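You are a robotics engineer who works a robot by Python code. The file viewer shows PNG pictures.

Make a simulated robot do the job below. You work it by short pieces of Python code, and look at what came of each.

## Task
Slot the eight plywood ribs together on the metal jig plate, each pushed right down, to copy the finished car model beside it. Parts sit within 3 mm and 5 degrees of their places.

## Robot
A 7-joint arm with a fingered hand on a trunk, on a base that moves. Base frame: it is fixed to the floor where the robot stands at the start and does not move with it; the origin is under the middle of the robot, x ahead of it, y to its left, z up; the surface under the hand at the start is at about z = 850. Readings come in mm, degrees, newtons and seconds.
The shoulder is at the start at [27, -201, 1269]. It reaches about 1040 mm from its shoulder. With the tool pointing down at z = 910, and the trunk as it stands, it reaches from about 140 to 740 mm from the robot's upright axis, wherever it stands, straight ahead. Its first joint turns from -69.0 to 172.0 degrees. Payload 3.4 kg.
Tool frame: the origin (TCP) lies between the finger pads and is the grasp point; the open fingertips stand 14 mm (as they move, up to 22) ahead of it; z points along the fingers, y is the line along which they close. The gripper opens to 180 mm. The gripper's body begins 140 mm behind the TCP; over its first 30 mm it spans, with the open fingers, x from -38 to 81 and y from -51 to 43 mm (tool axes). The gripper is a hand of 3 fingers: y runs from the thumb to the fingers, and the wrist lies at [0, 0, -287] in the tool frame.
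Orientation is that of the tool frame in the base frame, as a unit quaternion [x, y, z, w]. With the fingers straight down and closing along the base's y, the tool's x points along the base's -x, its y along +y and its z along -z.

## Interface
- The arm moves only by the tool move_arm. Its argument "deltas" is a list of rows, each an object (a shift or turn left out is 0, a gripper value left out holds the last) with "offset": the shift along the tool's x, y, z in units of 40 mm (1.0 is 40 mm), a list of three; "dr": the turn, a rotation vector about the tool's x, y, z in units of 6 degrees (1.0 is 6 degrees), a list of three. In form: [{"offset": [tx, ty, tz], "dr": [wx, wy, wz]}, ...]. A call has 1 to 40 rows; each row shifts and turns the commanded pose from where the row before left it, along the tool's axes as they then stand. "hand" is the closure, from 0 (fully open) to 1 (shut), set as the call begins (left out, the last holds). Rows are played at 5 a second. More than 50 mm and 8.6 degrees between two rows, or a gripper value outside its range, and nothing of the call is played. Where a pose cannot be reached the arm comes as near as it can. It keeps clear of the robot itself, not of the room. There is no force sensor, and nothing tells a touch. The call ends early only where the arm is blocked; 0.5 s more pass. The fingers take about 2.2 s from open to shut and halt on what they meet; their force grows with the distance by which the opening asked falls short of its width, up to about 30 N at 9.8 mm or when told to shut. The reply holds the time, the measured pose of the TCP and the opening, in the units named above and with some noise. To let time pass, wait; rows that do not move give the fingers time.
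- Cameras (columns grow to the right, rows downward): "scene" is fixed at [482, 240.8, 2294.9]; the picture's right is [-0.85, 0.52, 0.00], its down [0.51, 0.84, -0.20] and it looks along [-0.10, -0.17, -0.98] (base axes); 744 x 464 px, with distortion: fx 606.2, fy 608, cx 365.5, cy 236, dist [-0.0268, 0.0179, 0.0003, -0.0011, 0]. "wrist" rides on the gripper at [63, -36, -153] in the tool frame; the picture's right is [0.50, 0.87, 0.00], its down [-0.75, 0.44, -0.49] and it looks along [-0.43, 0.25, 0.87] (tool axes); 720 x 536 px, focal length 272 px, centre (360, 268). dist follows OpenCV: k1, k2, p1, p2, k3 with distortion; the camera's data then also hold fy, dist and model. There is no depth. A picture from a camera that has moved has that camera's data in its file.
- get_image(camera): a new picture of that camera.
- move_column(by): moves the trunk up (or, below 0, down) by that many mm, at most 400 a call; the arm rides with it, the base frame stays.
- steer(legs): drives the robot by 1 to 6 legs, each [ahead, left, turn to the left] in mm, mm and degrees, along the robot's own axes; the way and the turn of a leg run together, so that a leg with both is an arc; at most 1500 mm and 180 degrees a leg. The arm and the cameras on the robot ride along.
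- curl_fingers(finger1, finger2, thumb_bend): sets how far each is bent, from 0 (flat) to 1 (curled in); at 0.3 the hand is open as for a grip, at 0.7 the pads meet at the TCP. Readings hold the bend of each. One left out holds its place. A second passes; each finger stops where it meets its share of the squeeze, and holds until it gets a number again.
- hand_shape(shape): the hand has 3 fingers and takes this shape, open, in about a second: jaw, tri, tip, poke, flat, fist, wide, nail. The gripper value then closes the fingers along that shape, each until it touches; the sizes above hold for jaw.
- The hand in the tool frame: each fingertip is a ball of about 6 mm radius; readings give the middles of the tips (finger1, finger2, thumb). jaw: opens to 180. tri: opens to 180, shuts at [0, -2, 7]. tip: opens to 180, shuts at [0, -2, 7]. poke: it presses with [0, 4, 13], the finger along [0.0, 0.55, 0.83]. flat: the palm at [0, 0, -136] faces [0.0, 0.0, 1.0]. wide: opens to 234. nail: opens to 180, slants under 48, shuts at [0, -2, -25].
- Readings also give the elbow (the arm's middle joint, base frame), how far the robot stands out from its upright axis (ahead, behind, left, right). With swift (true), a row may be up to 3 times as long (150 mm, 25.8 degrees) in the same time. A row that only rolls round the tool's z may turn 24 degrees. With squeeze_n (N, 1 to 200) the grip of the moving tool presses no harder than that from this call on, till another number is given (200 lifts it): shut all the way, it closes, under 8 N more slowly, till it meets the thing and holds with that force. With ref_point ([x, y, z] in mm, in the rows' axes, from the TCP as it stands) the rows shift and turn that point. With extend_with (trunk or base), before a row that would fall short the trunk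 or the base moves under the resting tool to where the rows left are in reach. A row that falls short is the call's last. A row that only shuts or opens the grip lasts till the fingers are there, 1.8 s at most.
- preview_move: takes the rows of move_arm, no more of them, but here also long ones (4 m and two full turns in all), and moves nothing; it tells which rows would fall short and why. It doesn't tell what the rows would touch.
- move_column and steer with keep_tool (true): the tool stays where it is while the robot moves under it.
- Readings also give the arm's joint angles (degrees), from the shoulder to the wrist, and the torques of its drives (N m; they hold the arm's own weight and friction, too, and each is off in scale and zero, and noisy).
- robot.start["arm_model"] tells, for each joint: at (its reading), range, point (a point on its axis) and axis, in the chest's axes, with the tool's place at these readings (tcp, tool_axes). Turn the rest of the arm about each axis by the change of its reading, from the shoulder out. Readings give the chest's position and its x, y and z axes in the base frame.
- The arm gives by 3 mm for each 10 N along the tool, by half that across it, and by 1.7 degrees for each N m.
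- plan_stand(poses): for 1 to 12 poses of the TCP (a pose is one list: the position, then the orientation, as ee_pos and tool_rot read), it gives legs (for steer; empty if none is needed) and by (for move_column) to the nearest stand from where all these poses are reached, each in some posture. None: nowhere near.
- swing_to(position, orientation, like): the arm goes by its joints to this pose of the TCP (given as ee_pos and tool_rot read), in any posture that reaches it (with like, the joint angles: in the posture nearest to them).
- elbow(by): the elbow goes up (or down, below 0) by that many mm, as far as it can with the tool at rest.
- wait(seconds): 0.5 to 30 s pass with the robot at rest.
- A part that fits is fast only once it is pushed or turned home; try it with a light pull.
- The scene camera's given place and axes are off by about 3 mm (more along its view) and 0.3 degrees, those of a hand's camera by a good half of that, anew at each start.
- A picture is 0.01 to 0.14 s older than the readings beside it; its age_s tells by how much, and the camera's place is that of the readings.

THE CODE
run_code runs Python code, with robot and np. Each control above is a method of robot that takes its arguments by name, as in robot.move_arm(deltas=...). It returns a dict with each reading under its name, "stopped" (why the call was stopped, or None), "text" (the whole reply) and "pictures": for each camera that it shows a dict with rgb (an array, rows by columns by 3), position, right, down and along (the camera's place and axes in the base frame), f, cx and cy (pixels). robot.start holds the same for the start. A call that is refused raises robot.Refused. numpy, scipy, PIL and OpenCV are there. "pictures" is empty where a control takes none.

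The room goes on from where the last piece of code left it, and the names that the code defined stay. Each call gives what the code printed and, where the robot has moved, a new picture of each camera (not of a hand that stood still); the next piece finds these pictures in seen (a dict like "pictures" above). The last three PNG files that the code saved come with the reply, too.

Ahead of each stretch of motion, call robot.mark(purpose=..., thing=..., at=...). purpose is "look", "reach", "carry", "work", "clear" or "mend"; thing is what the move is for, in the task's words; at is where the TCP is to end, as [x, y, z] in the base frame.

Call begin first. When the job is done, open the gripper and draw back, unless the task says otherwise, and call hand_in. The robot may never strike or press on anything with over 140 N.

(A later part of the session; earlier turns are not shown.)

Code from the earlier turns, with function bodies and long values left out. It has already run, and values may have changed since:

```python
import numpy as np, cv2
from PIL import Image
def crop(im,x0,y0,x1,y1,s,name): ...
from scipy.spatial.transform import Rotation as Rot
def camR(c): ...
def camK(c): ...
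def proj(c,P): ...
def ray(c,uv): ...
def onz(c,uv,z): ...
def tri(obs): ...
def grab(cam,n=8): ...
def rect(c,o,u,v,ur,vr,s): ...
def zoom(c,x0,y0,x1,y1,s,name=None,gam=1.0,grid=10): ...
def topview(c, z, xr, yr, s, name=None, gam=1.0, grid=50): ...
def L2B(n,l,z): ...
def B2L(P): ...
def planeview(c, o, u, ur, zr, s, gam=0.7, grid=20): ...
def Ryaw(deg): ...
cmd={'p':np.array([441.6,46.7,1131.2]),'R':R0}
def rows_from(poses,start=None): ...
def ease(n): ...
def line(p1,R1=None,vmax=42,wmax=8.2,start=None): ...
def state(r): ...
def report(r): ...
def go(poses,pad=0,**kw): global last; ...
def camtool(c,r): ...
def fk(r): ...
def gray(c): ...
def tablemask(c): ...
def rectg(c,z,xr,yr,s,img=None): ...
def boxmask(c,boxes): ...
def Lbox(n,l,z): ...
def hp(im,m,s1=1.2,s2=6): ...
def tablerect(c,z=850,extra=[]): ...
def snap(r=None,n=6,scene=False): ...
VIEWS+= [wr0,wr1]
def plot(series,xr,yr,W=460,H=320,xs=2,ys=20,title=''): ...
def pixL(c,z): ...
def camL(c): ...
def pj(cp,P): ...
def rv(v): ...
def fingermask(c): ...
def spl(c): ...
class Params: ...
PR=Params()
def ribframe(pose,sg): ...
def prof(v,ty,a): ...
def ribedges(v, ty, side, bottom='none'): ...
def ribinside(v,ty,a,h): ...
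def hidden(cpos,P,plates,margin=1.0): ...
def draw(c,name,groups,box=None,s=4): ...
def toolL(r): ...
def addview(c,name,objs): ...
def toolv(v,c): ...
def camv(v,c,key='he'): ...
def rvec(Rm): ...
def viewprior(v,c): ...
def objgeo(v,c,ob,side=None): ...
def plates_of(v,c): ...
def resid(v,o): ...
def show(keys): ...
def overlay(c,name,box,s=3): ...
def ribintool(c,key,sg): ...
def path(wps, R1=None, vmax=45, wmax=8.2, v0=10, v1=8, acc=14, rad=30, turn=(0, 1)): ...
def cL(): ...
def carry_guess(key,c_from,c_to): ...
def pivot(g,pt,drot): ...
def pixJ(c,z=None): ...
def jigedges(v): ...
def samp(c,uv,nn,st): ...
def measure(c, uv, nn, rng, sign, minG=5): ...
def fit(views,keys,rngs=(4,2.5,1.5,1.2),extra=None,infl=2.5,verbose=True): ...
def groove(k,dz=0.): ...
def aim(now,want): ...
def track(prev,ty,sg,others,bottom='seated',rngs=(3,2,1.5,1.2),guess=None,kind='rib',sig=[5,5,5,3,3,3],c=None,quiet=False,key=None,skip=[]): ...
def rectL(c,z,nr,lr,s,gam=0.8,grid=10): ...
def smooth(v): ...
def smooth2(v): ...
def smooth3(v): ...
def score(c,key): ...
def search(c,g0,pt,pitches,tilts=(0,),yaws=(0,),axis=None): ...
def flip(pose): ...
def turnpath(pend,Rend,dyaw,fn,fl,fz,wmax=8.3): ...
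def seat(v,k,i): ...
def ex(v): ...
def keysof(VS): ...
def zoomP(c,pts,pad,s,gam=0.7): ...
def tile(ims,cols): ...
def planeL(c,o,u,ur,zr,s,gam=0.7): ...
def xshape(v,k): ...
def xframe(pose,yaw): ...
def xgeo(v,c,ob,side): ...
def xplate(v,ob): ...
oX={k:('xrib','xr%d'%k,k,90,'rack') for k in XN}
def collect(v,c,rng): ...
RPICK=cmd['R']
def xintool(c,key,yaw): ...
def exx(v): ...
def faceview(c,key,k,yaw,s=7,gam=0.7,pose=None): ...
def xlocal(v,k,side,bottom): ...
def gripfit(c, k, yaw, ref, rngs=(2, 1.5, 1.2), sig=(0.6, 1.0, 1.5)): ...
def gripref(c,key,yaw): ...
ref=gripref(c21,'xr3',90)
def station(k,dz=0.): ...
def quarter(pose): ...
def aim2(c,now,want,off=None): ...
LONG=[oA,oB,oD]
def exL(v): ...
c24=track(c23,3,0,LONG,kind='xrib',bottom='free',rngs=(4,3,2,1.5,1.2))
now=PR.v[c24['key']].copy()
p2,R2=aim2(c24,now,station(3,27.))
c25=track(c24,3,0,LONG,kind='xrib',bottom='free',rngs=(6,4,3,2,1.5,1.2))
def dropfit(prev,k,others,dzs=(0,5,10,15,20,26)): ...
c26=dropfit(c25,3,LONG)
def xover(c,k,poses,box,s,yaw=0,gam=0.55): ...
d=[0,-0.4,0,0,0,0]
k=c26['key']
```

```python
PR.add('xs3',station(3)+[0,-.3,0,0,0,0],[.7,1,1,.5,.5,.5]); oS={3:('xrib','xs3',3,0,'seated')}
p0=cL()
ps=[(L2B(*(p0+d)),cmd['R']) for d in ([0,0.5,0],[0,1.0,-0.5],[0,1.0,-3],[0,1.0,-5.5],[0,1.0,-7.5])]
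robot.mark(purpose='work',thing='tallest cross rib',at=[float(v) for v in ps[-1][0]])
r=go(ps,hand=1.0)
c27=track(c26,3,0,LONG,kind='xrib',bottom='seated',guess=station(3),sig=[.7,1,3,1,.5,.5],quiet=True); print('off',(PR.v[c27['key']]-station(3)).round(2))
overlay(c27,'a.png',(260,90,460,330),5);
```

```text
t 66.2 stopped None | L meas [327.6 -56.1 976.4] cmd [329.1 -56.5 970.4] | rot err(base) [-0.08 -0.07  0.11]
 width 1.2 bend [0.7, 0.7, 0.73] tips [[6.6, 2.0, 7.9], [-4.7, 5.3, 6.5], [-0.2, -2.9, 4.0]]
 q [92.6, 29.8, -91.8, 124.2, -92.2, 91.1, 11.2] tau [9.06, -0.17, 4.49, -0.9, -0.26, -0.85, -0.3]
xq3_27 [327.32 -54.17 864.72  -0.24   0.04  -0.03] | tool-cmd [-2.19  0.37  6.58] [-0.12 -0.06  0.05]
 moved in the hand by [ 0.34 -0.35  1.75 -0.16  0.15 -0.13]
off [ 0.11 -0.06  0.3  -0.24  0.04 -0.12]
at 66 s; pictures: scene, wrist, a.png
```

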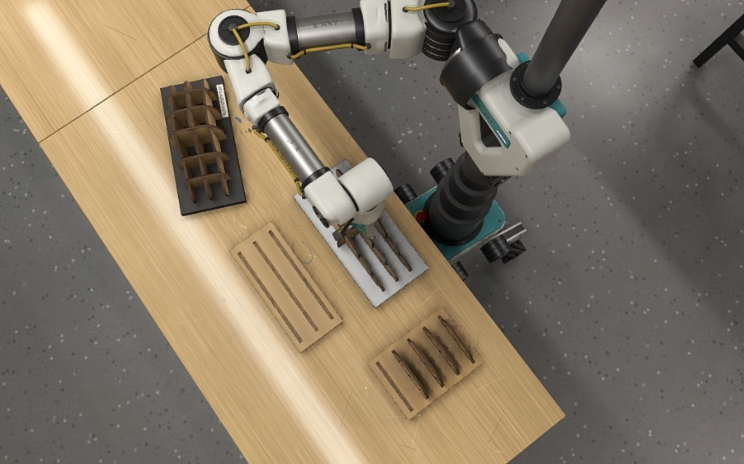

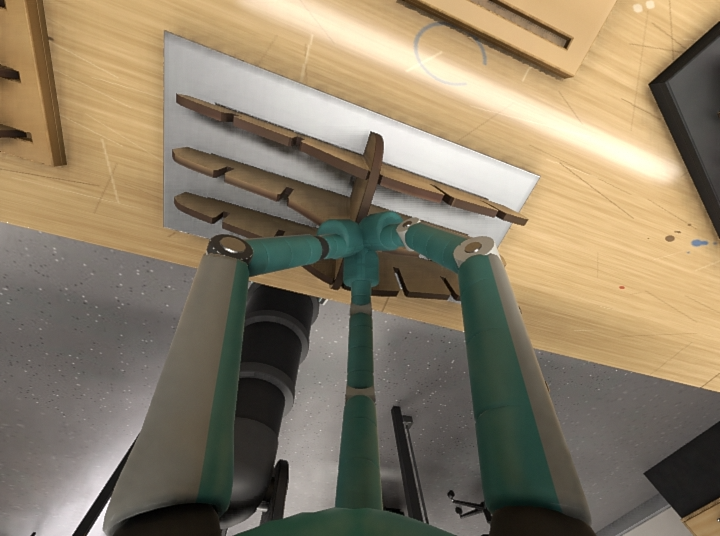

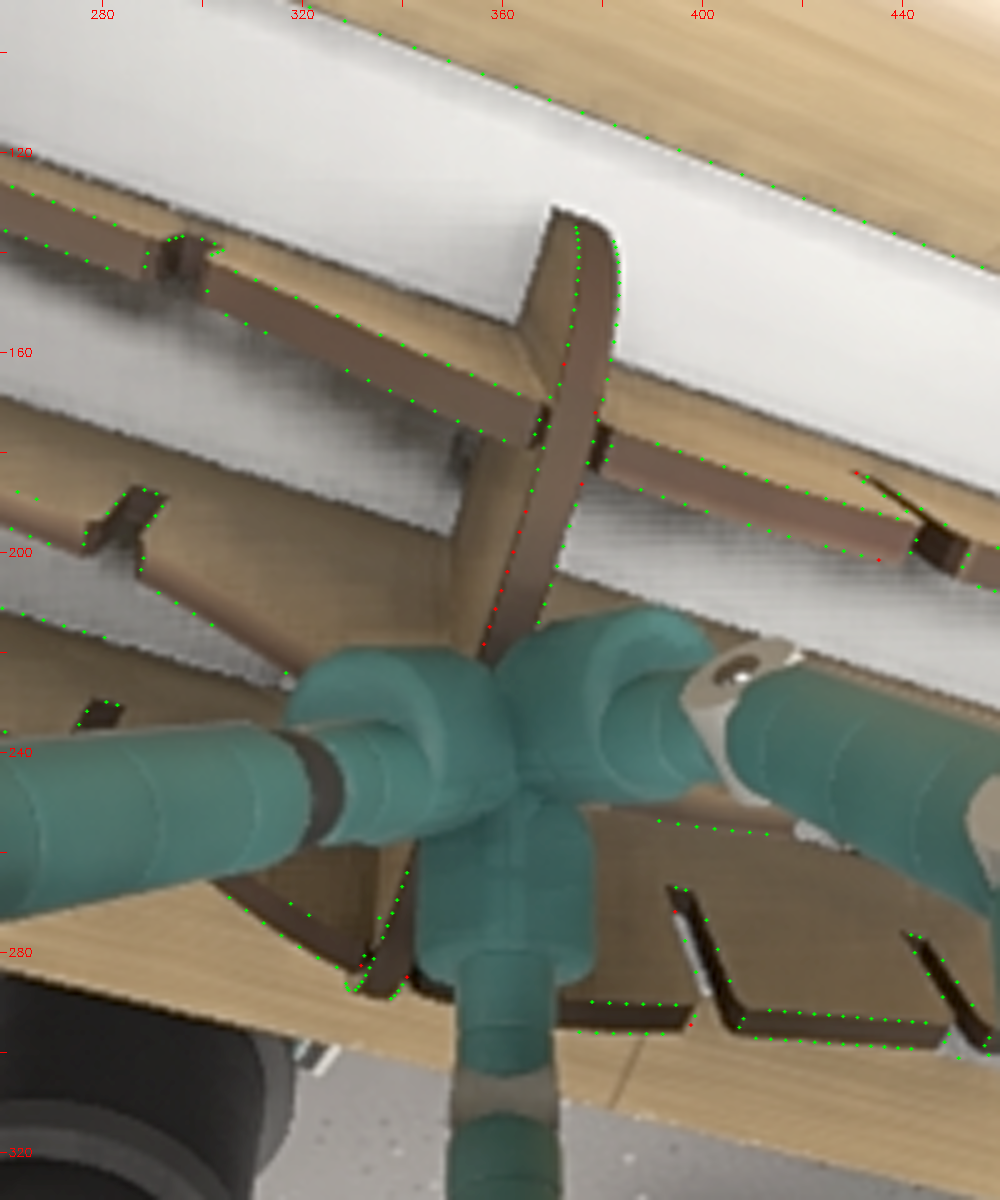

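```python
RP=Rot.from_euler('z',2.5,degrees=True)*RPICK
def pickx(k,depth,rest,placed,ztr=992.,name=''):
    p0=cL(); H=PR.v['x%d'%k][1]
    g=PR.v['xr%d'%k][:3]+[2+1.4,-1.0,H-depth+7+0.8]
    ps=path([L2B(p0[0],p0[1],max(ztr,p0[2]+20)),L2B(g[0],g[1],max(min(ztr,g[2]+50),g[2]+40)),L2B(*g)],RP,v0=6,v1=3,acc=9,rad=[14,20],vmax=48,turn=(0.04,0.9))
    pv=robot.preview_move(deltas=rows_from(ps))['text']; print(len(ps),g.round(1),pv.split('\n')[0])
    if 'every row' not in pv: print(pv); return None
    robot.mark(purpose='reach',thing=name,at=[float(v) for v in L2B(*g)])
    go(ps,hand=0.85)
    key='xr%d'%k
    c=track(VIEWS[-1],k,90,LONG+[oX[j] for j in rest]+placed,kind='xrib',bottom='rack',key=key,guess=PR.v[key].copy(),sig=[.5,.5,.3,.1,.5,.3],quiet=True)
    o,Q=xintool(c,c['key'],90); print('top centre in tool',(o+Q@[0,0,H]).round(2))
    return c
c28=pickx(4,13,(1,2,5),[oS[3]],name='second tallest cross rib')
```

```text
18 [435.6 285.4 936.1] every row is in reach
t 71.0 stopped None | L meas [433.7 285.3 935.9] cmd [435.6 285.4 936.1] | rot err(base) [ 0.09 -0.04  0.11]
 width 26.5 bend [0.64, 0.64, 0.64] tips [[18.1, 9.8, 8.1], [-17.9, 10.5, 7.4], [0.4, -19.6, 7.2]]
 q [88.6, -19.9, -93.6, 62.3, -93.9, 85.3, -100.4] tau [14.71, -0.45, 10.55, -0.26, 0.97, -0.1, -0.26]
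xr4_28 [432.12 286.34 853.76  -0.    -0.04  -0.04] | tool-cmd [-1.94 -0.25 -0.14] [0.26 0.03 0.07]
 moved in the hand by [352.35 -40.42  46.64   2.13  -1.42 -99.65]
top centre in tool [ 1.23 -1.33 -5.49]
at 71 s; pictures: scene, wrist
```

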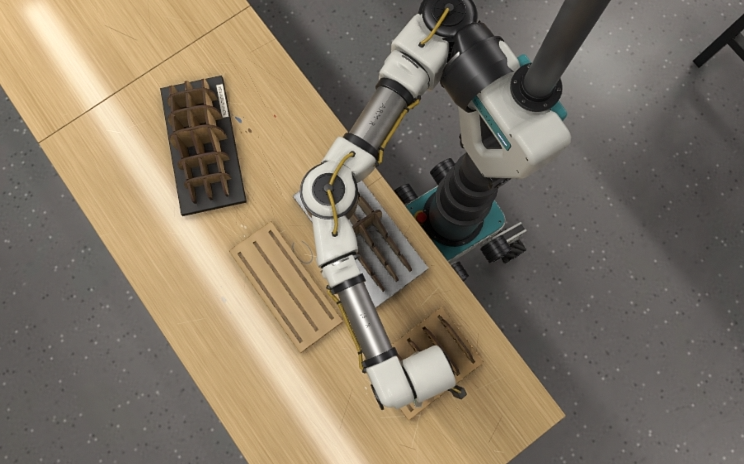

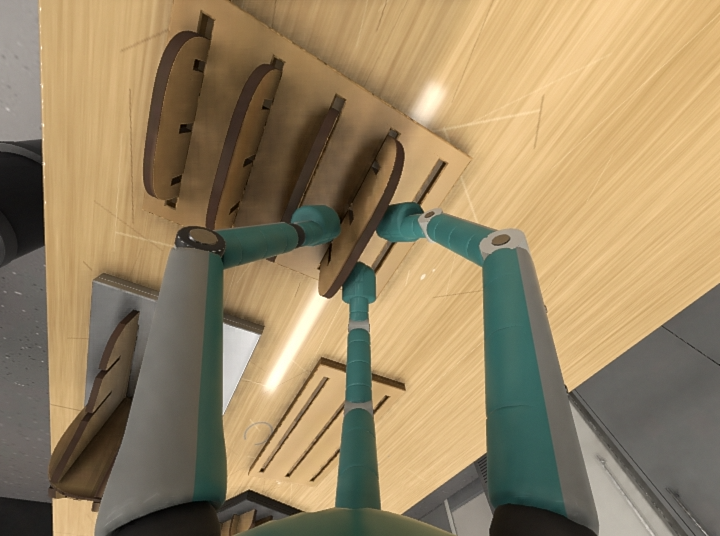

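```python
def liftx(c,k,rest,placed,name,sq=14):
    ref=gripref(c,c['key'],90); ref[2]-=1.0
    robot.mark(purpose='reach',thing=name,at=[float(v) for v in cmd['p']])
    go([],pad=3,hand=1.0,squeeze_n=sq)
    tgt=L2B(*(cL()+[0,0,35]))
    robot.mark(purpose='carry',thing=name,at=[float(v) for v in tgt])
    go(path([tgt],v0=1,v1=6,acc=4,vmax=20))
    c2=track(c,k,90,LONG+[oX[j] for j in rest]+placed,kind='xrib',bottom='free',rngs=(6,4,3,2,1.5,1.2),quiet=True)
    g0=carry_guess(c['key'],c,c2); pt=toolv(PR.v,c2)[0]+[-2,0,-6]
    key=c2['key']; best=[]; objs=c2['objs']; c2['objs']=[objs[1]]
    for a in (-3,0,3):
        for y in (-2,2,6,10):
            PR.v[key][:]=pivot(g0,pt,[a,0,y]); PR.p[key][:]=PR.v[key]
            try: fit([c2],[key],(5,3,2,1.3),verbose=False); best.append((score(c2,key),PR.v[key].copy()))
            except Exception: pass
    best.sort(key=lambda x:-x[0]); c2['objs']=objs; PR.v[key][:]=best[0][1]; print([(round(s),(p-g0).round(1).tolist()) for s,p in best[:3]])
    gripfit(c2,k,90,ref); print('ref',ref.round(1),'change',(PR.v[key]-g0).round(2))
    overlay(c2,'a.png',(260,90,460,330),4); Image.fromarray(faceview(c2,key,k,90)).save('b.png')
    return c2,ref
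c29,ref=liftx(c28,4,(1,2,5),[oS[3]],'second tallest cross rib')
```

```text
t 72.8 stopped None | L meas [433.7 285.3 935.8] cmd [435.6 285.4 936.1] | rot err(base) [ 0.09 -0.04  0.11]
 width 3.7 bend [0.7, 0.7, 0.68] tips [[4.9, 4.2, 7.3], [-4.4, 4.3, 7.7], [0.0, -9.1, 6.8]]
 q [88.6, -19.9, -93.6, 62.3, -93.8, 85.3, -100.4] tau [14.26, -1.17, 10.92, -0.39, 0.98, -0.03, -0.29]
t 74.3 stopped None | L meas [434.2 286.4 971. ] cmd [435.6 285.4 971.1] | rot err(base) [ 0.09 -0.04  0.11]
 width 4.6 bend [0.7, 0.7, 0.68] tips [[4.9, 4.2, 7.3], [-4.4, 4.3, 7.7], [0.0, -9.1, 6.8]]
 q [91.5, -20.0, -91.4, 62.4, -92.1, 87.7, -100.4] tau [14.52, -0.55, 11.27, -0.75, 1.1, 0.07, -0.32]
xr4_29 [432.61 288.72 889.28   0.09  -0.91  -0.85] | tool-cmd [-1.55  1.04 -0.74] [ 0.23 -0.01  0.08]
 moved in the hand by [ 0.05  1.13  1.12  0.12 -0.83 -0.82]
[(115, [0.0, 1.2, 1.2, 0.2, -0.8, -0.8]), (115, [0.1, 1.1, 1.1, 0.1, -0.8, -0.8]), (114, [0.1, 0.8, 1.0, -0.4, -0.8, -0.9])]
grip dev [-0.5  -1.05 -0.14] pose [432.58 289.07 889.25   0.76  -0.85  -0.82] sd [0.14 0.45 0.46 0.57 0.11 0.08]
ref [-1.1  0.1 74.1] change [ 0.02  1.48  1.09  0.79 -0.77 -0.79]
at 74 s; pictures: scene, wrist, a.png, b.png
```

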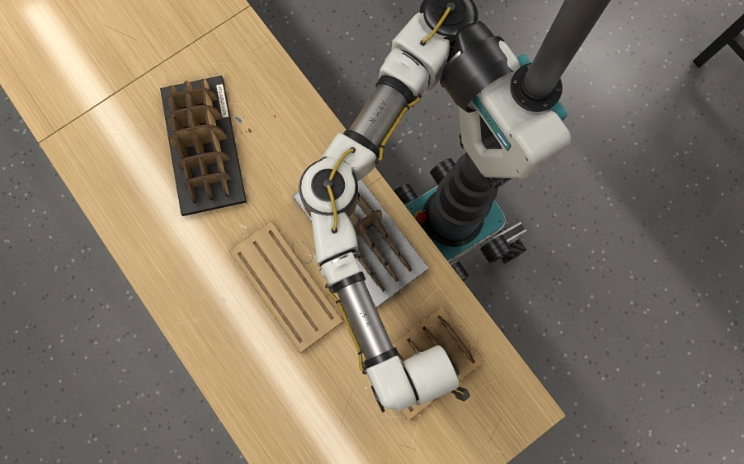

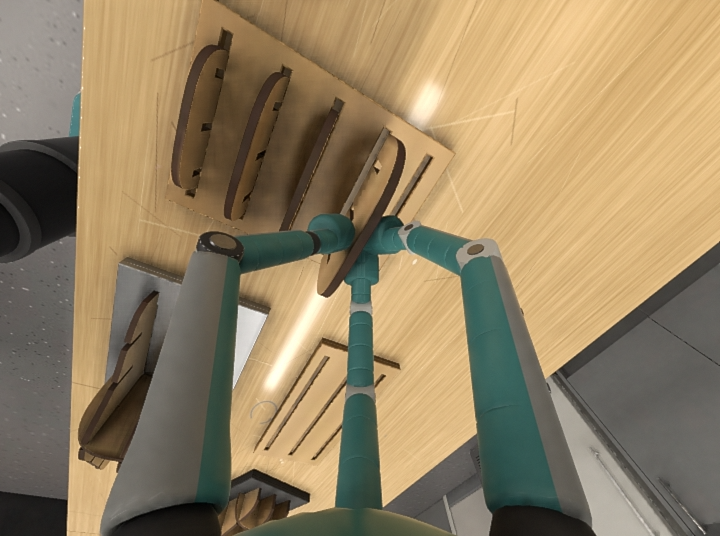

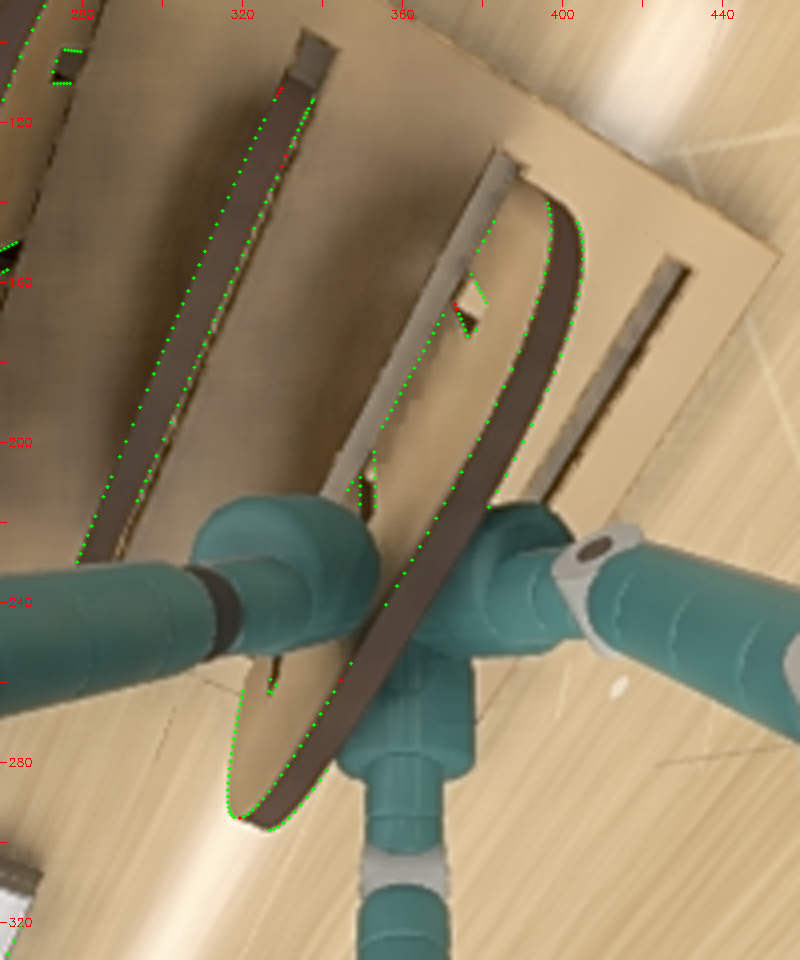

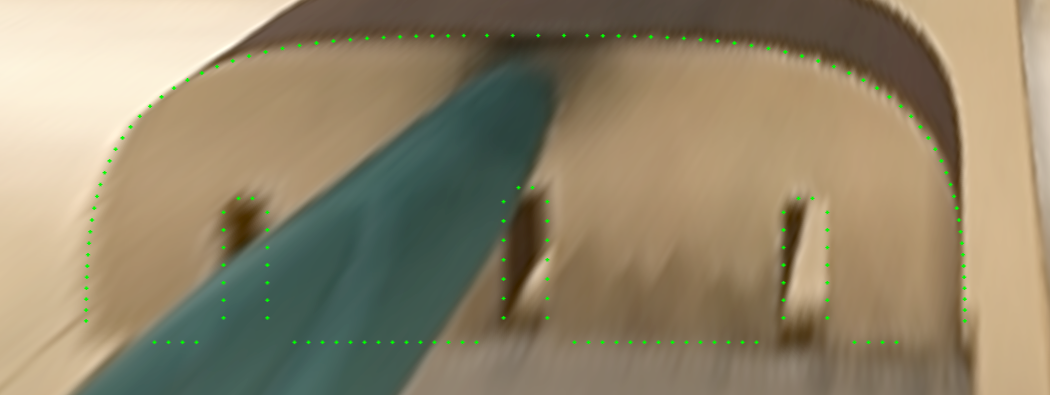

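```python
def carryx(c,k,ref,placed,name,zb=976.,hover=6.,off=(-1.6,0.7,0.6)):
    H=PR.v['x%d'%k][1]; now=quarter(PR.v[c['key']]); PR.add('xq%d'%k,now,1)
    p,R=aim2(c,now,station(k,H+hover),off=list(off)); pl=B2L(p); p0=cL()
    dzg=toolv(PR.v,c)[0][2]-now[2]; zt=zb+dzg; rise=zt-p0[2]
    ps=path([L2B(p0[0],p0[1]-0.3*rise,zt),L2B(pl[0]+1,pl[1]+3,max(zt,pl[2]+8)),p],R,v0=8,v1=3,acc=8,rad=[35,12],vmax=44,turn=(0.2,0.94))
    o,Q=xintool(c,c['key'],90)
    print([np.array([B2L(q+Rq.apply(o+Q@[a,0,0])) for a in (0,)]).round().astype(int).tolist()[0] for q,Rq in ps])
    pv=robot.preview_move(deltas=rows_from(ps))['text']
    if 'every row' not in pv: print(pv); return None
    robot.mark(purpose='carry',thing=name,at=[float(v) for v in p])
    go(ps)
    c2=track(c,k,0,LONG+placed,kind='xrib',bottom='free',key='xq%d'%k,rngs=(4,3,2,1.5,1.2))
    gripfit(c2,k,0,ref); print('off',(PR.v[c2['key']]-station(k)).round(2))
    overlay(c2,'a.png',(200,70,520,330),4); Image.fromarray(faceview(c2,c2['key'],k,0)).save('b.png')
    return c2
ref[1]=-0.9
c30=carryx(c29,4,ref,[oS[3]],'second tallest cross rib')
```

```text
[[434, 284, 901], [434, 279, 919], [434, 271, 945], [429, 247, 968], [420, 215, 975], [413, 188, 976], [405, 161, 976], [398, 135, 976], [391, 108, 976], [383, 82, 976], [376, 55, 976], [368, 28, 976], [361, 2, 976], [353, -25, 976], [346, -52, 976], [338, -79, 976], [332, -100, 974], [329, -109, 964], [329, -110, 957]]
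t 79.3 stopped None | L meas [ 326.8 -111.9 1039.3] cmd [ 327.3 -112.7 1038.6] | rot err(base) [-0.23 -0.15  0.28]
 width 4.5 bend [0.7, 0.7, 0.68] tips [[4.9, 4.2, 7.3], [-4.4, 4.3, 7.7], [0.0, -9.1, 6.8]]
 q [97.3, 40.0, -86.6, 125.7, -82.5, 95.8, -8.0] tau [11.86, -0.76, 9.85, -1.59, 0.95, 0.01, -0.26]
v30 ('jig',) gro:21/0.20 jout:116/0.21
v30 ('xrib', 'xq4_30') bot:19/0.11 sbot:4/0.19 topf:32/0.07 topn:68/0.15 wall:27/0.18
v30 ('rib', 'ribA') end:3/0.31 mouth:12/0.26 sbot:4/0.16 sh:3/0.06 topf:41/0.05 topn:36/0.05 wall:14/0.14
v30 ('rib', 'ribB') end:3/0.03 mouth:13/0.47 sbot:8/0.25 sh:3/0.05 topf:48/0.24 topn:37/0.37 wall:18/0.26
v30 ('rib', 'ribD') mouth:17/0.23 topf:49/0.27 topn:61/0.17 wall:4/0.17
v30 ('xrib', 'xs3') topf:49/0.43 topn:51/0.20
xq4_30 [ 327.67 -110.61  958.77   -0.35    0.33    0.06] | tool-cmd [-1.18 -0.08  1.42] [-0.11 -0.12  0.27]
 moved in the hand by [-0.26 -0.09 -0.13 -0.    0.48 -0.22]
grip dev [-0.46  0.06 -0.04] pose [ 327.96 -110.63  958.75   -0.27   -0.19    0.07] sd [0.44 0.15 0.46 0.11 0.56 0.08]
off [ 0.65 -1.38 94.33 -0.27 -0.19 -0.03]
at 79 s; pictures: scene, wrist, a.png, b.png
```

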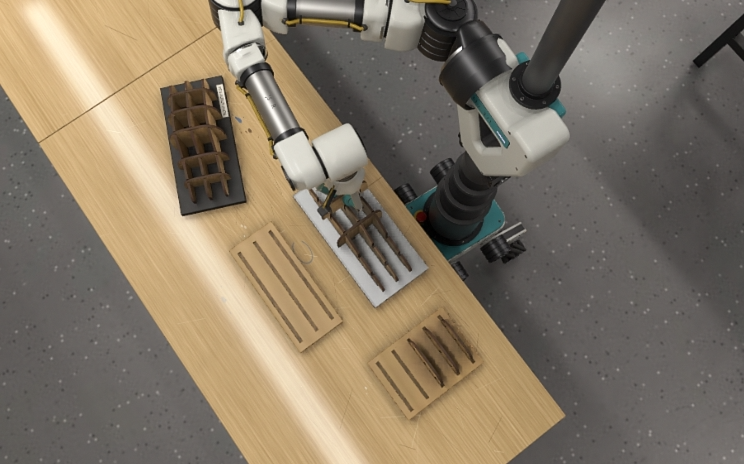

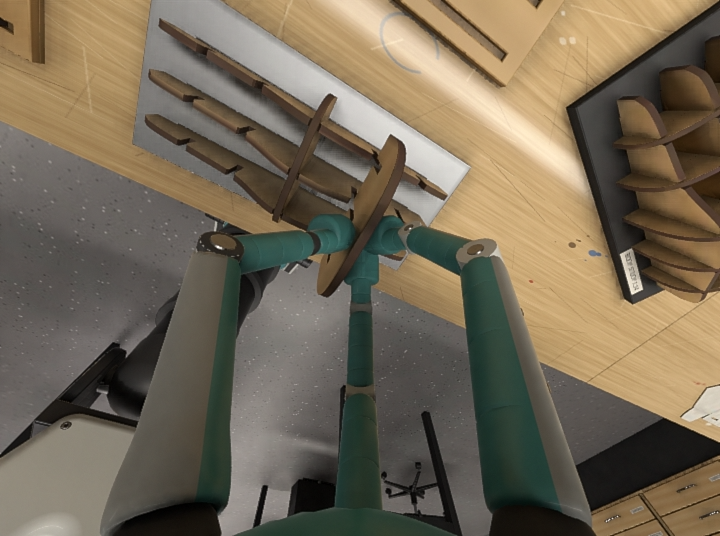

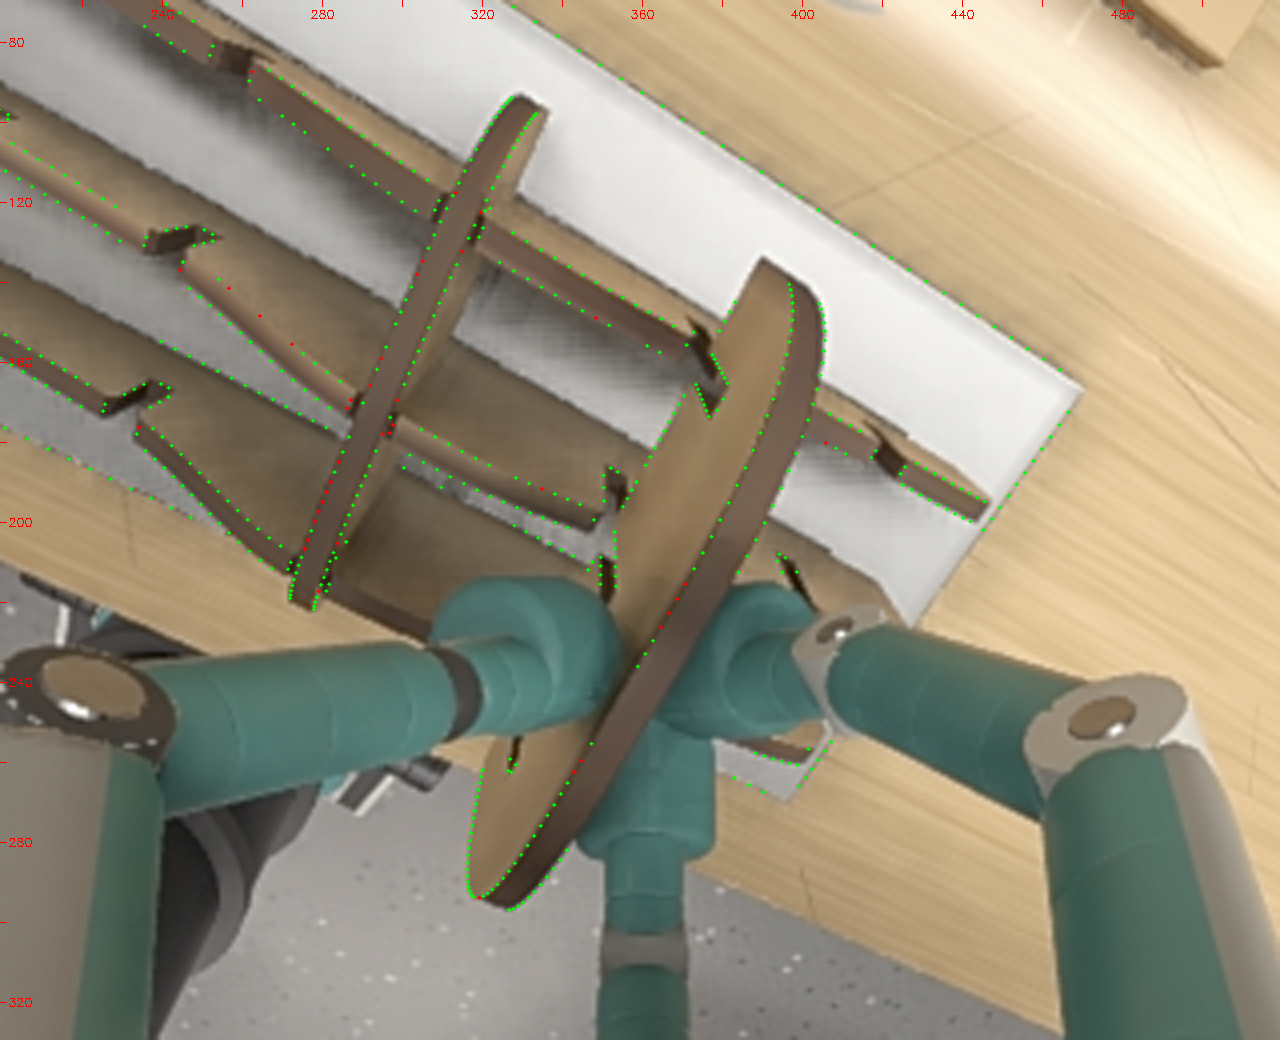

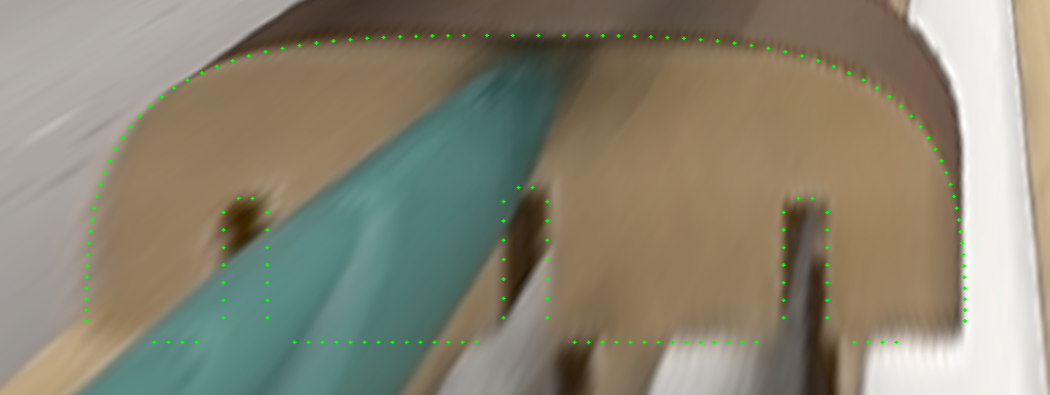

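```python
def lowerx(c,k,ref,placed,name):
    H=PR.v['x%d'%k][1]; now=PR.v[c['key']].copy()
    now[0]+=np.radians(now[4])*20; now[4]*=0.5
    p1,R1=aim2(c,now,station(k,H+2.)); p2,R2=aim2(c,now,station(k,H/2+6.))
    robot.mark(purpose='carry',thing=name,at=[float(v) for v in p2])
    go([(p1,R1)]+line(p2,R2,vmax=10,start=(p1,R1)))
    c2=track(c,k,0,LONG+placed,kind='xrib',bottom='free',rngs=(3,2,1.5,1.2),quiet=True)
    c2['carried']=carry_guess(c['key'],c,c2); print('carried',(c2['carried']-station(k)).round(2))
    gripfit(c2,k,0,ref); print('off',(PR.v[c2['key']]-station(k)).round(2))
    return c2
def seatx(c,k,ref,placed,name,dz):
    now=PR.v[c['key']].copy(); ca=c['carried']; now[0]=ca[0]+np.radians(ca[4])*15; now[4]=0; now[2]=0.5*(now[2]+ca[2])
    p1,R1=aim2(c,now,station(k,now[2]-station(k)[2]-2.5)); p2,R2=aim2(c,now,station(k,dz))
    robot.mark(purpose='work',thing=name,at=[float(v) for v in p2])
    go([(p1,R1)]+line(p2,R2,vmax=5,start=(p1,R1)))
    c2=track(c,k,0,LONG+placed,kind='xrib',bottom='free',rngs=(4,3,2,1.5,1.2),quiet=True)
    gripfit(c2,k,0,ref,sig=(1,1,5)); print('off',(PR.v[c2['key']]-station(k)).round(2))
    overlay(c2,'a.png',(260,90,460,330),4)
    return c2
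c31=lowerx(c30,4,ref,[oS[3]],'second tallest cross rib')
e=PR.v[c31['key']]-station(4)
if abs(e[1])<1.5 and abs(c31['carried'][0]-station(4)[0])<1.5 and abs(e[5])<1.2: c32=seatx(c31,4,ref,[oS[3]],'second tallest cross rib',26.)
```

```text
t 81.1 stopped None | L meas [ 325.1 -111.4  996. ] cmd [ 326.9 -111.7  994.1] | rot err(base) [0.18 0.1  0.13]
 width 4.5 bend [0.7, 0.7, 0.68] tips [[4.9, 4.2, 7.3], [-4.4, 4.3, 7.7], [0.0, -9.1, 6.8]]
 q [92.7, 40.7, -89.1, 126.7, -88.3, 92.7, -8.0] tau [11.9, -0.41, 9.89, -0.73, 0.89, -0.11, -0.3]
xq4_31 [ 326.08 -108.97  914.65    0.26    0.19    0.03] | tool-cmd [-2.17 -0.3   1.71] [0.32 0.04 0.21]
 moved in the hand by [-0.06 -0.15  0.05 -0.13  0.13 -0.01]
carried [-1.16  0.43 50.18  0.39  0.06 -0.05]
grip dev [-0.27  0.04 -0.13] pose [ 326.37 -108.96  914.65    0.3    -0.25    0.05] sd [0.55 0.15 0.49 0.1  0.69 0.09]
off [-0.93  0.29 50.23  0.3  -0.25 -0.05]
t 83.3 stopped None | L meas [ 325.9 -110.6  972.6] cmd [ 328.  -111.5  969.9] | rot err(base) [-0.08 -0.12  0.2 ]
 width 4.5 bend [0.7, 0.7, 0.68] tips [[4.9, 4.2, 7.3], [-4.4, 4.3, 7.7], [0.1, -9.0, 6.2]]
 q [90.6, 40.1, -90.9, 126.5, -91.6, 91.7, -7.6] tau [11.4, 0.66, 9.56, -0.15, 0.83, -0.12, -0.27]
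xq4_32 [ 327.73 -109.37  889.98   -0.31   -0.46   -0.01] | tool-cmd [-2.58  0.08  1.28] [-0.02 -0.03  0.17]
 moved in the hand by [ 0.51 -0.05 -0.08  0.04 -0.13 -0.07]
grip dev [-0.35  0.14 -0.05] pose [ 327.91 -109.35  889.94   -0.28   -0.8     0.  ] sd [0.75 0.17 0.56 0.11 0.96 0.12]
off [ 0.6  -0.09 25.51 -0.28 -0.8  -0.1 ]
at 83 s; pictures: scene, wrist, a.png
```

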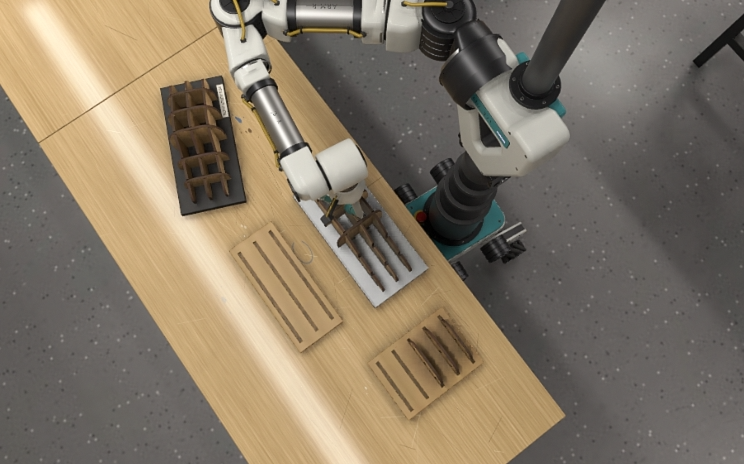

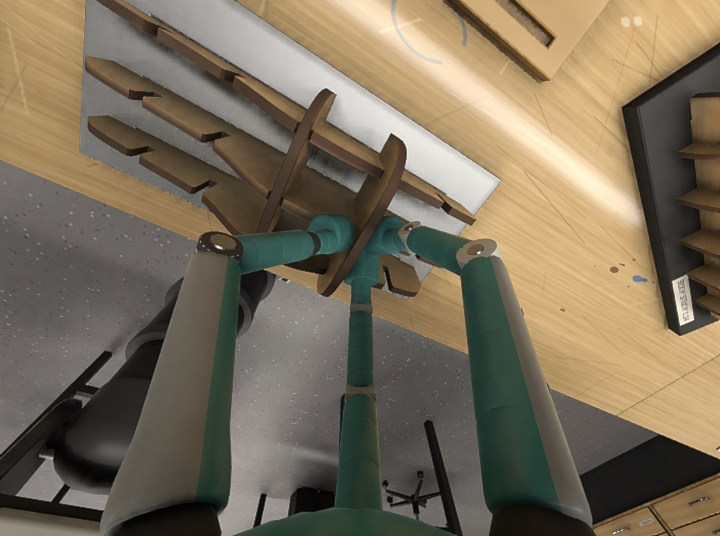

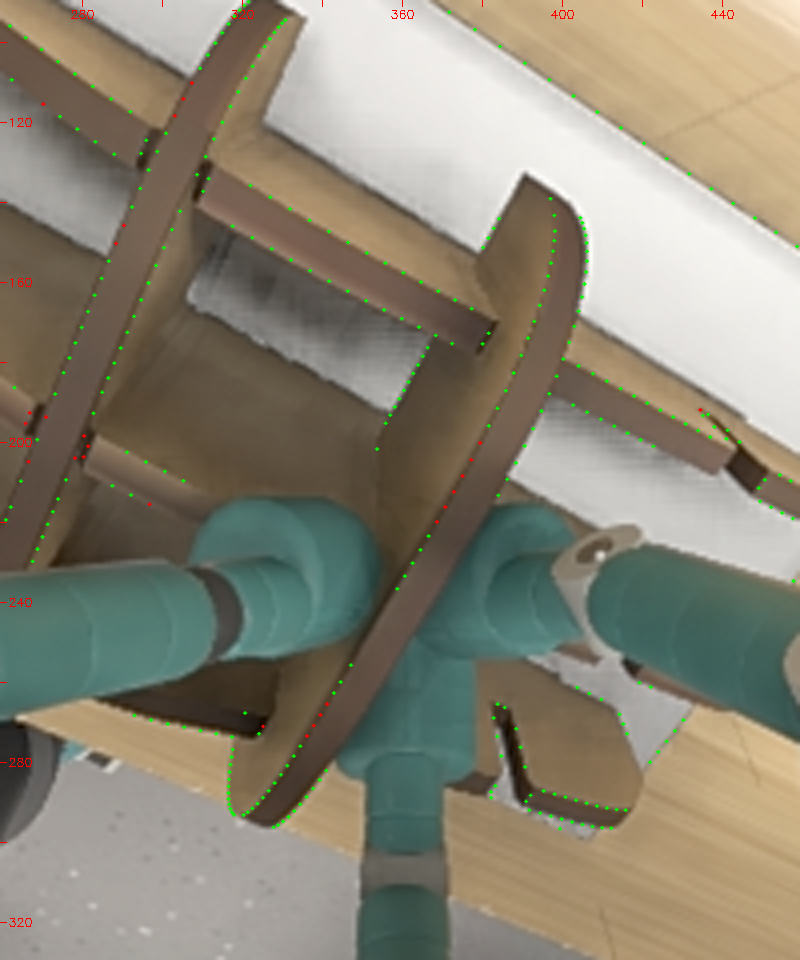

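```python
def dropx(c,k,placed,name):
    robot.mark(purpose='work',thing=name,at=[float(v) for v in cmd['p']])
    go([],pad=2,hand=0.88)
    c2=track(c,k,0,LONG+placed,kind='xrib',bottom='seated',guess=station(k),sig=[.7,1,3,1,.5,.5],quiet=True,rngs=(2,1.5,1.2))
    print('off',(PR.v[c2['key']]-station(k)).round(2),fit.sd[c2['key']].round(2))
    Image.fromarray(xover(c2,k,[station(k),station(k,4)],(290,110,430,310),6)).save('a.png')
    return c2
c33=dropx(c32,4,[oS[3]],'second tallest cross rib')
```

```text
t 85.2 stopped None | L meas [ 326.6 -113.7  973.8] cmd [ 328.  -111.5  969.9] | rot err(base) [-0.08 -0.12  0.2 ]
 width 25.0 bend [0.65, 0.65, 0.64] tips [[14.7, 8.4, 7.0], [-15.7, 9.3, 6.8], [0.1, -16.8, 6.8]]
 q [90.7, 40.2, -90.6, 126.5, -91.3, 91.9, -7.7] tau [9.75, -1.89, 7.9, -0.58, 0.55, -2.38, -0.32]
xq4_33 [ 327.36 -109.4   864.22    0.35    0.02    0.22] | tool-cmd [-3.26 -1.82  3.89] [ 0.07 -0.07  0.13]
 moved in the hand by [  0.05   1.75 -28.38   0.57   0.89   0.25]
off [ 0.05 -0.14 -0.2   0.35  0.02  0.12] [0.47 0.77 1.24 0.44 0.46 0.19]
at 85 s; pictures: scene, wrist, a.png
```

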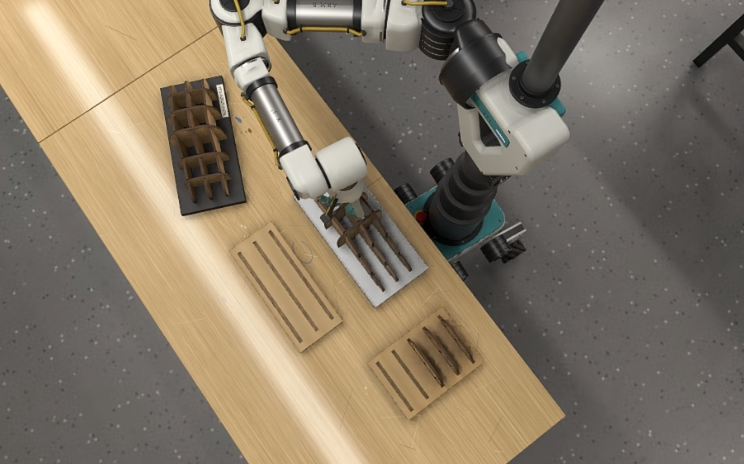

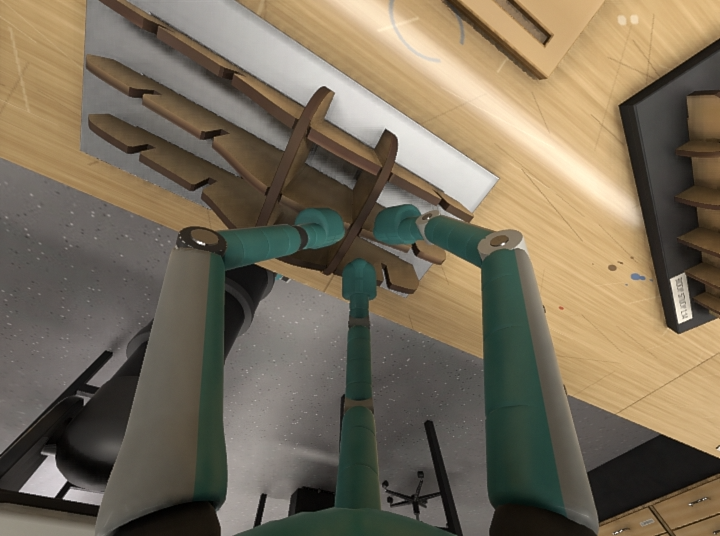

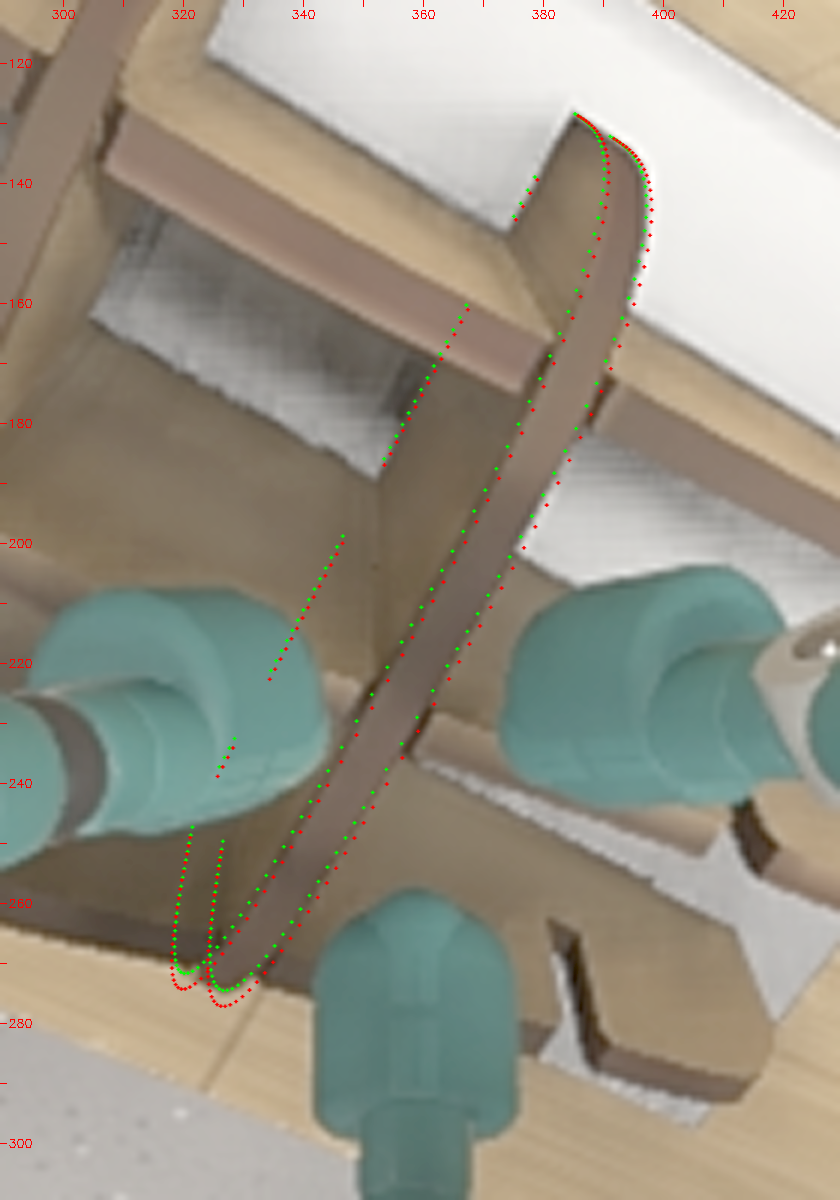

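```python
def pressx(c,k,placed,name,dl,dn=0.):
    H=PR.v['x%d'%k][1]; p0=cL(); zc=station(k)[2]+H+14-1.2; z0=p0[2]
    zs=[z0+0.5]+list(np.linspace(z0,zc-4.5,max(3,int(np.ceil((z0-zc+4.5)/3)))+1)[1:])
    ps=[(L2B(p0[0]+dn,p0[1]+dl,z),cmd['R']) for z in [zs[0]]+zs]
    robot.mark(purpose='work',thing=name,at=[float(v) for v in ps[-1][0]])
    go(ps,hand=1.0,squeeze_n=30)
    c2=track(c,k,0,LONG+placed,kind='xrib',bottom='seated',guess=station(k),sig=[.7,1,3,1,.5,.5],quiet=True,rngs=(2,1.5,1.2))
    print('off',(PR.v[c2['key']]-station(k)).round(2),fit.sd[c2['key']].round(2))
    PR.add('xs%d'%k,station(k),[.7,1,1,.5,.5,.5]); oS[k]=('xrib','xs%d'%k,k,0,'seated')
    return c2
c34=pressx(c33,4,[oS[3]],'second tallest cross rib',-2.0,1.0)
```

```text
t 86.7 stopped None | L meas [ 327.7 -110.8  967.5] cmd [ 329.  -113.5  960.4] | rot err(base) [ 0.15 -0.12  0.2 ]
 width 1.0 bend [0.7, 0.7, 0.72] tips [[5.2, 4.3, 7.2], [-4.0, 4.2, 8.2], [0.1, -5.7, 6.4]]
 q [90.0, 40.5, -91.0, 126.3, -92.3, 91.3, -8.2] tau [8.85, 1.06, 4.3, -0.98, -0.52, 0.3, -0.3]
xq4_34 [ 327.4  -109.5   864.23    0.27    0.04    0.06] | tool-cmd [-2.78  1.88  6.89] [ 0.13 -0.1   0.21]
 moved in the hand by [-1.49 -1.91  6.48 -0.14  0.04 -0.24]
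off [ 0.09 -0.24 -0.19  0.27  0.04 -0.03] [0.47 0.78 1.4  0.47 0.46 0.25]
at 87 s; pictures: scene, wrist
```

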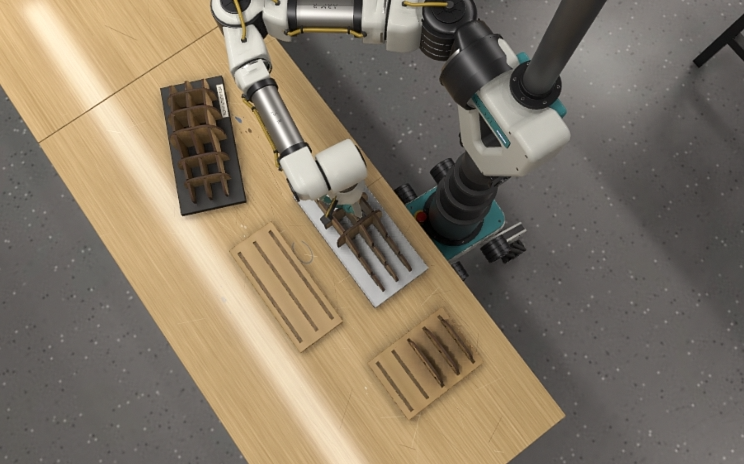

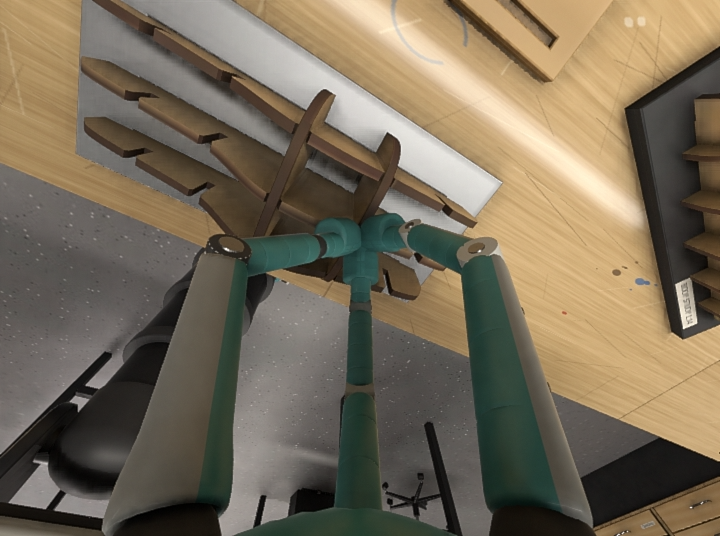

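```python
def pickx(k,depth,rest,placed,ztr=995.,name=''):
    p0=cL(); H=PR.v['x%d'%k][1]
    g=PR.v['xr%d'%k][:3]+[2+1.6,-0.6,H-depth+7+0.6]
    ps=path([L2B(p0[0],p0[1],max(ztr,p0[2]+30)),L2B(g[0],g[1],g[2]+48),L2B(*g)],RP,v0=13,v1=3,acc=9,rad=[14,20],vmax=48,turn=(0.04,0.9))
    pv=robot.preview_move(deltas=rows_from(ps))['text']; print(len(ps),g.round(1),pv.split('\n')[0]); print([B2L(q).round().astype(int).tolist() for q,_ in ps])
    if 'every row' not in pv: print(pv); return None
    robot.mark(purpose='reach',thing=name,at=[float(v) for v in L2B(*g)])
    go(ps,hand=0.85)
    key='xr%d'%k
    c=track(VIEWS[-1],k,90,LONG+[oX[j] for j in rest]+placed,kind='xrib',bottom='rack',key=key,guess=PR.v[key].copy(),sig=[.5,.5,.3,.1,.5,.3],quiet=True)
    o,Q=xintool(c,c['key'],90); c['top']=o+Q@[0,0,H]; print('top centre in tool',c['top'].round(2))
    return c
nm='rear cross rib'
c35=pickx(5,11,(1,2),[oS[3],oS[4]],name=nm)
if c35 and abs(c35['top'][1]+1.5)<1.8: c36,ref=liftx(c35,5,(1,2),[oS[3],oS[4]],nm)
```

```text
17 [390.8 285.4 922.1] every row is in reach
[[329, -114, 977], [331, -99, 993], [336, -67, 992], [341, -36, 990], [346, -5, 988], [351, 26, 986], [356, 57, 984], [360, 89, 982], [365, 120, 980], [370, 151, 978], [375, 182, 977], [380, 213, 975], [385, 246, 973], [389, 276, 965], [391, 285, 945], [391, 285, 929], [391, 285, 922]]
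t 91.2 stopped None | L meas [387.1 285.4 920.5] cmd [390.8 285.4 922.1] | rot err(base) [ 0.01  0.04 -0.05]
 width 26.8 bend [0.64, 0.64, 0.64] tips [[17.1, 9.6, 6.6], [-17.2, 9.3, 8.4], [0.0, -19.9, 7.4]]
 q [87.2, -19.7, -94.8, 69.7, -95.3, 84.7, -92.7] tau [13.7, -0.85, 11.09, 0.07, 0.95, -0.11, -0.27]
xr5_35 [386.92 286.11 853.57   0.    -0.31   0.05] | tool-cmd [-3.94  0.46 -1.47] [ 0.13 -0.03 -0.07]
 moved in the hand by [394.66 -70.86  51.09   0.03   0.86 -88.72]
top centre in tool [ 0.3  -0.12 -4.77]
t 92.8 stopped None | L meas [387.1 285.3 920.4] cmd [390.8 285.4 922.1] | rot err(base) [ 0.01  0.04 -0.05]
 width 4.9 bend [0.7, 0.7, 0.68] tips [[4.5, 3.6, 5.7], [-2.6, 4.0, 6.9], [0.3, -9.3, 6.4]]
 q [87.2, -19.7, -94.9, 69.7, -95.3, 84.7, -92.7] tau [13.55, -1.37, 11.31, -0.25, 0.95, -0.06, -0.32]
t 94.4 stopped None | L meas [387.4 286.1 957.8] cmd [390.8 285.4 957.1] | rot err(base) [ 0.01  0.04 -0.05]
 width 5.7 bend [0.7, 0.7, 0.68] tips [[4.5, 3.6, 5.7], [-2.6, 4.0, 6.9], [-0.3, -9.4, 6.3]]
 q [90.2, -19.6, -92.2, 70.3, -93.3, 87.2, -92.7] tau [13.9, 0.17, 11.84, -0.21, 1.08, 0.06, -0.29]
xr5_36 [388.   286.43 890.36  -0.48  -2.79  -0.1 ] | tool-cmd [-3.16  0.6   0.37] [ 0.13  0.01 -0.11]
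 moved in the hand by [ 0.34  0.18 -0.05 -0.48 -2.52 -0.11]
[(112, [0.3, 0.2, 0.0, -0.4, -2.5, -0.1]), (111, [0.3, 0.2, -0.0, -0.5, -2.5, -0.1]), (111, [0.4, -0.4, -0.3, -1.6, -2.6, -0.2])]
grip dev [-0.31 -2.31  0.95] pose [387.92 286.68 890.27   0.14  -2.77  -0.04] sd [0.16 0.5  0.58 0.77 0.13 0.1 ]
ref [-0.1  1.4 59. ] change [ 0.26  0.43 -0.13  0.14 -2.5  -0.06]
at 94 s; pictures: scene, wrist, a.png, b.png
```

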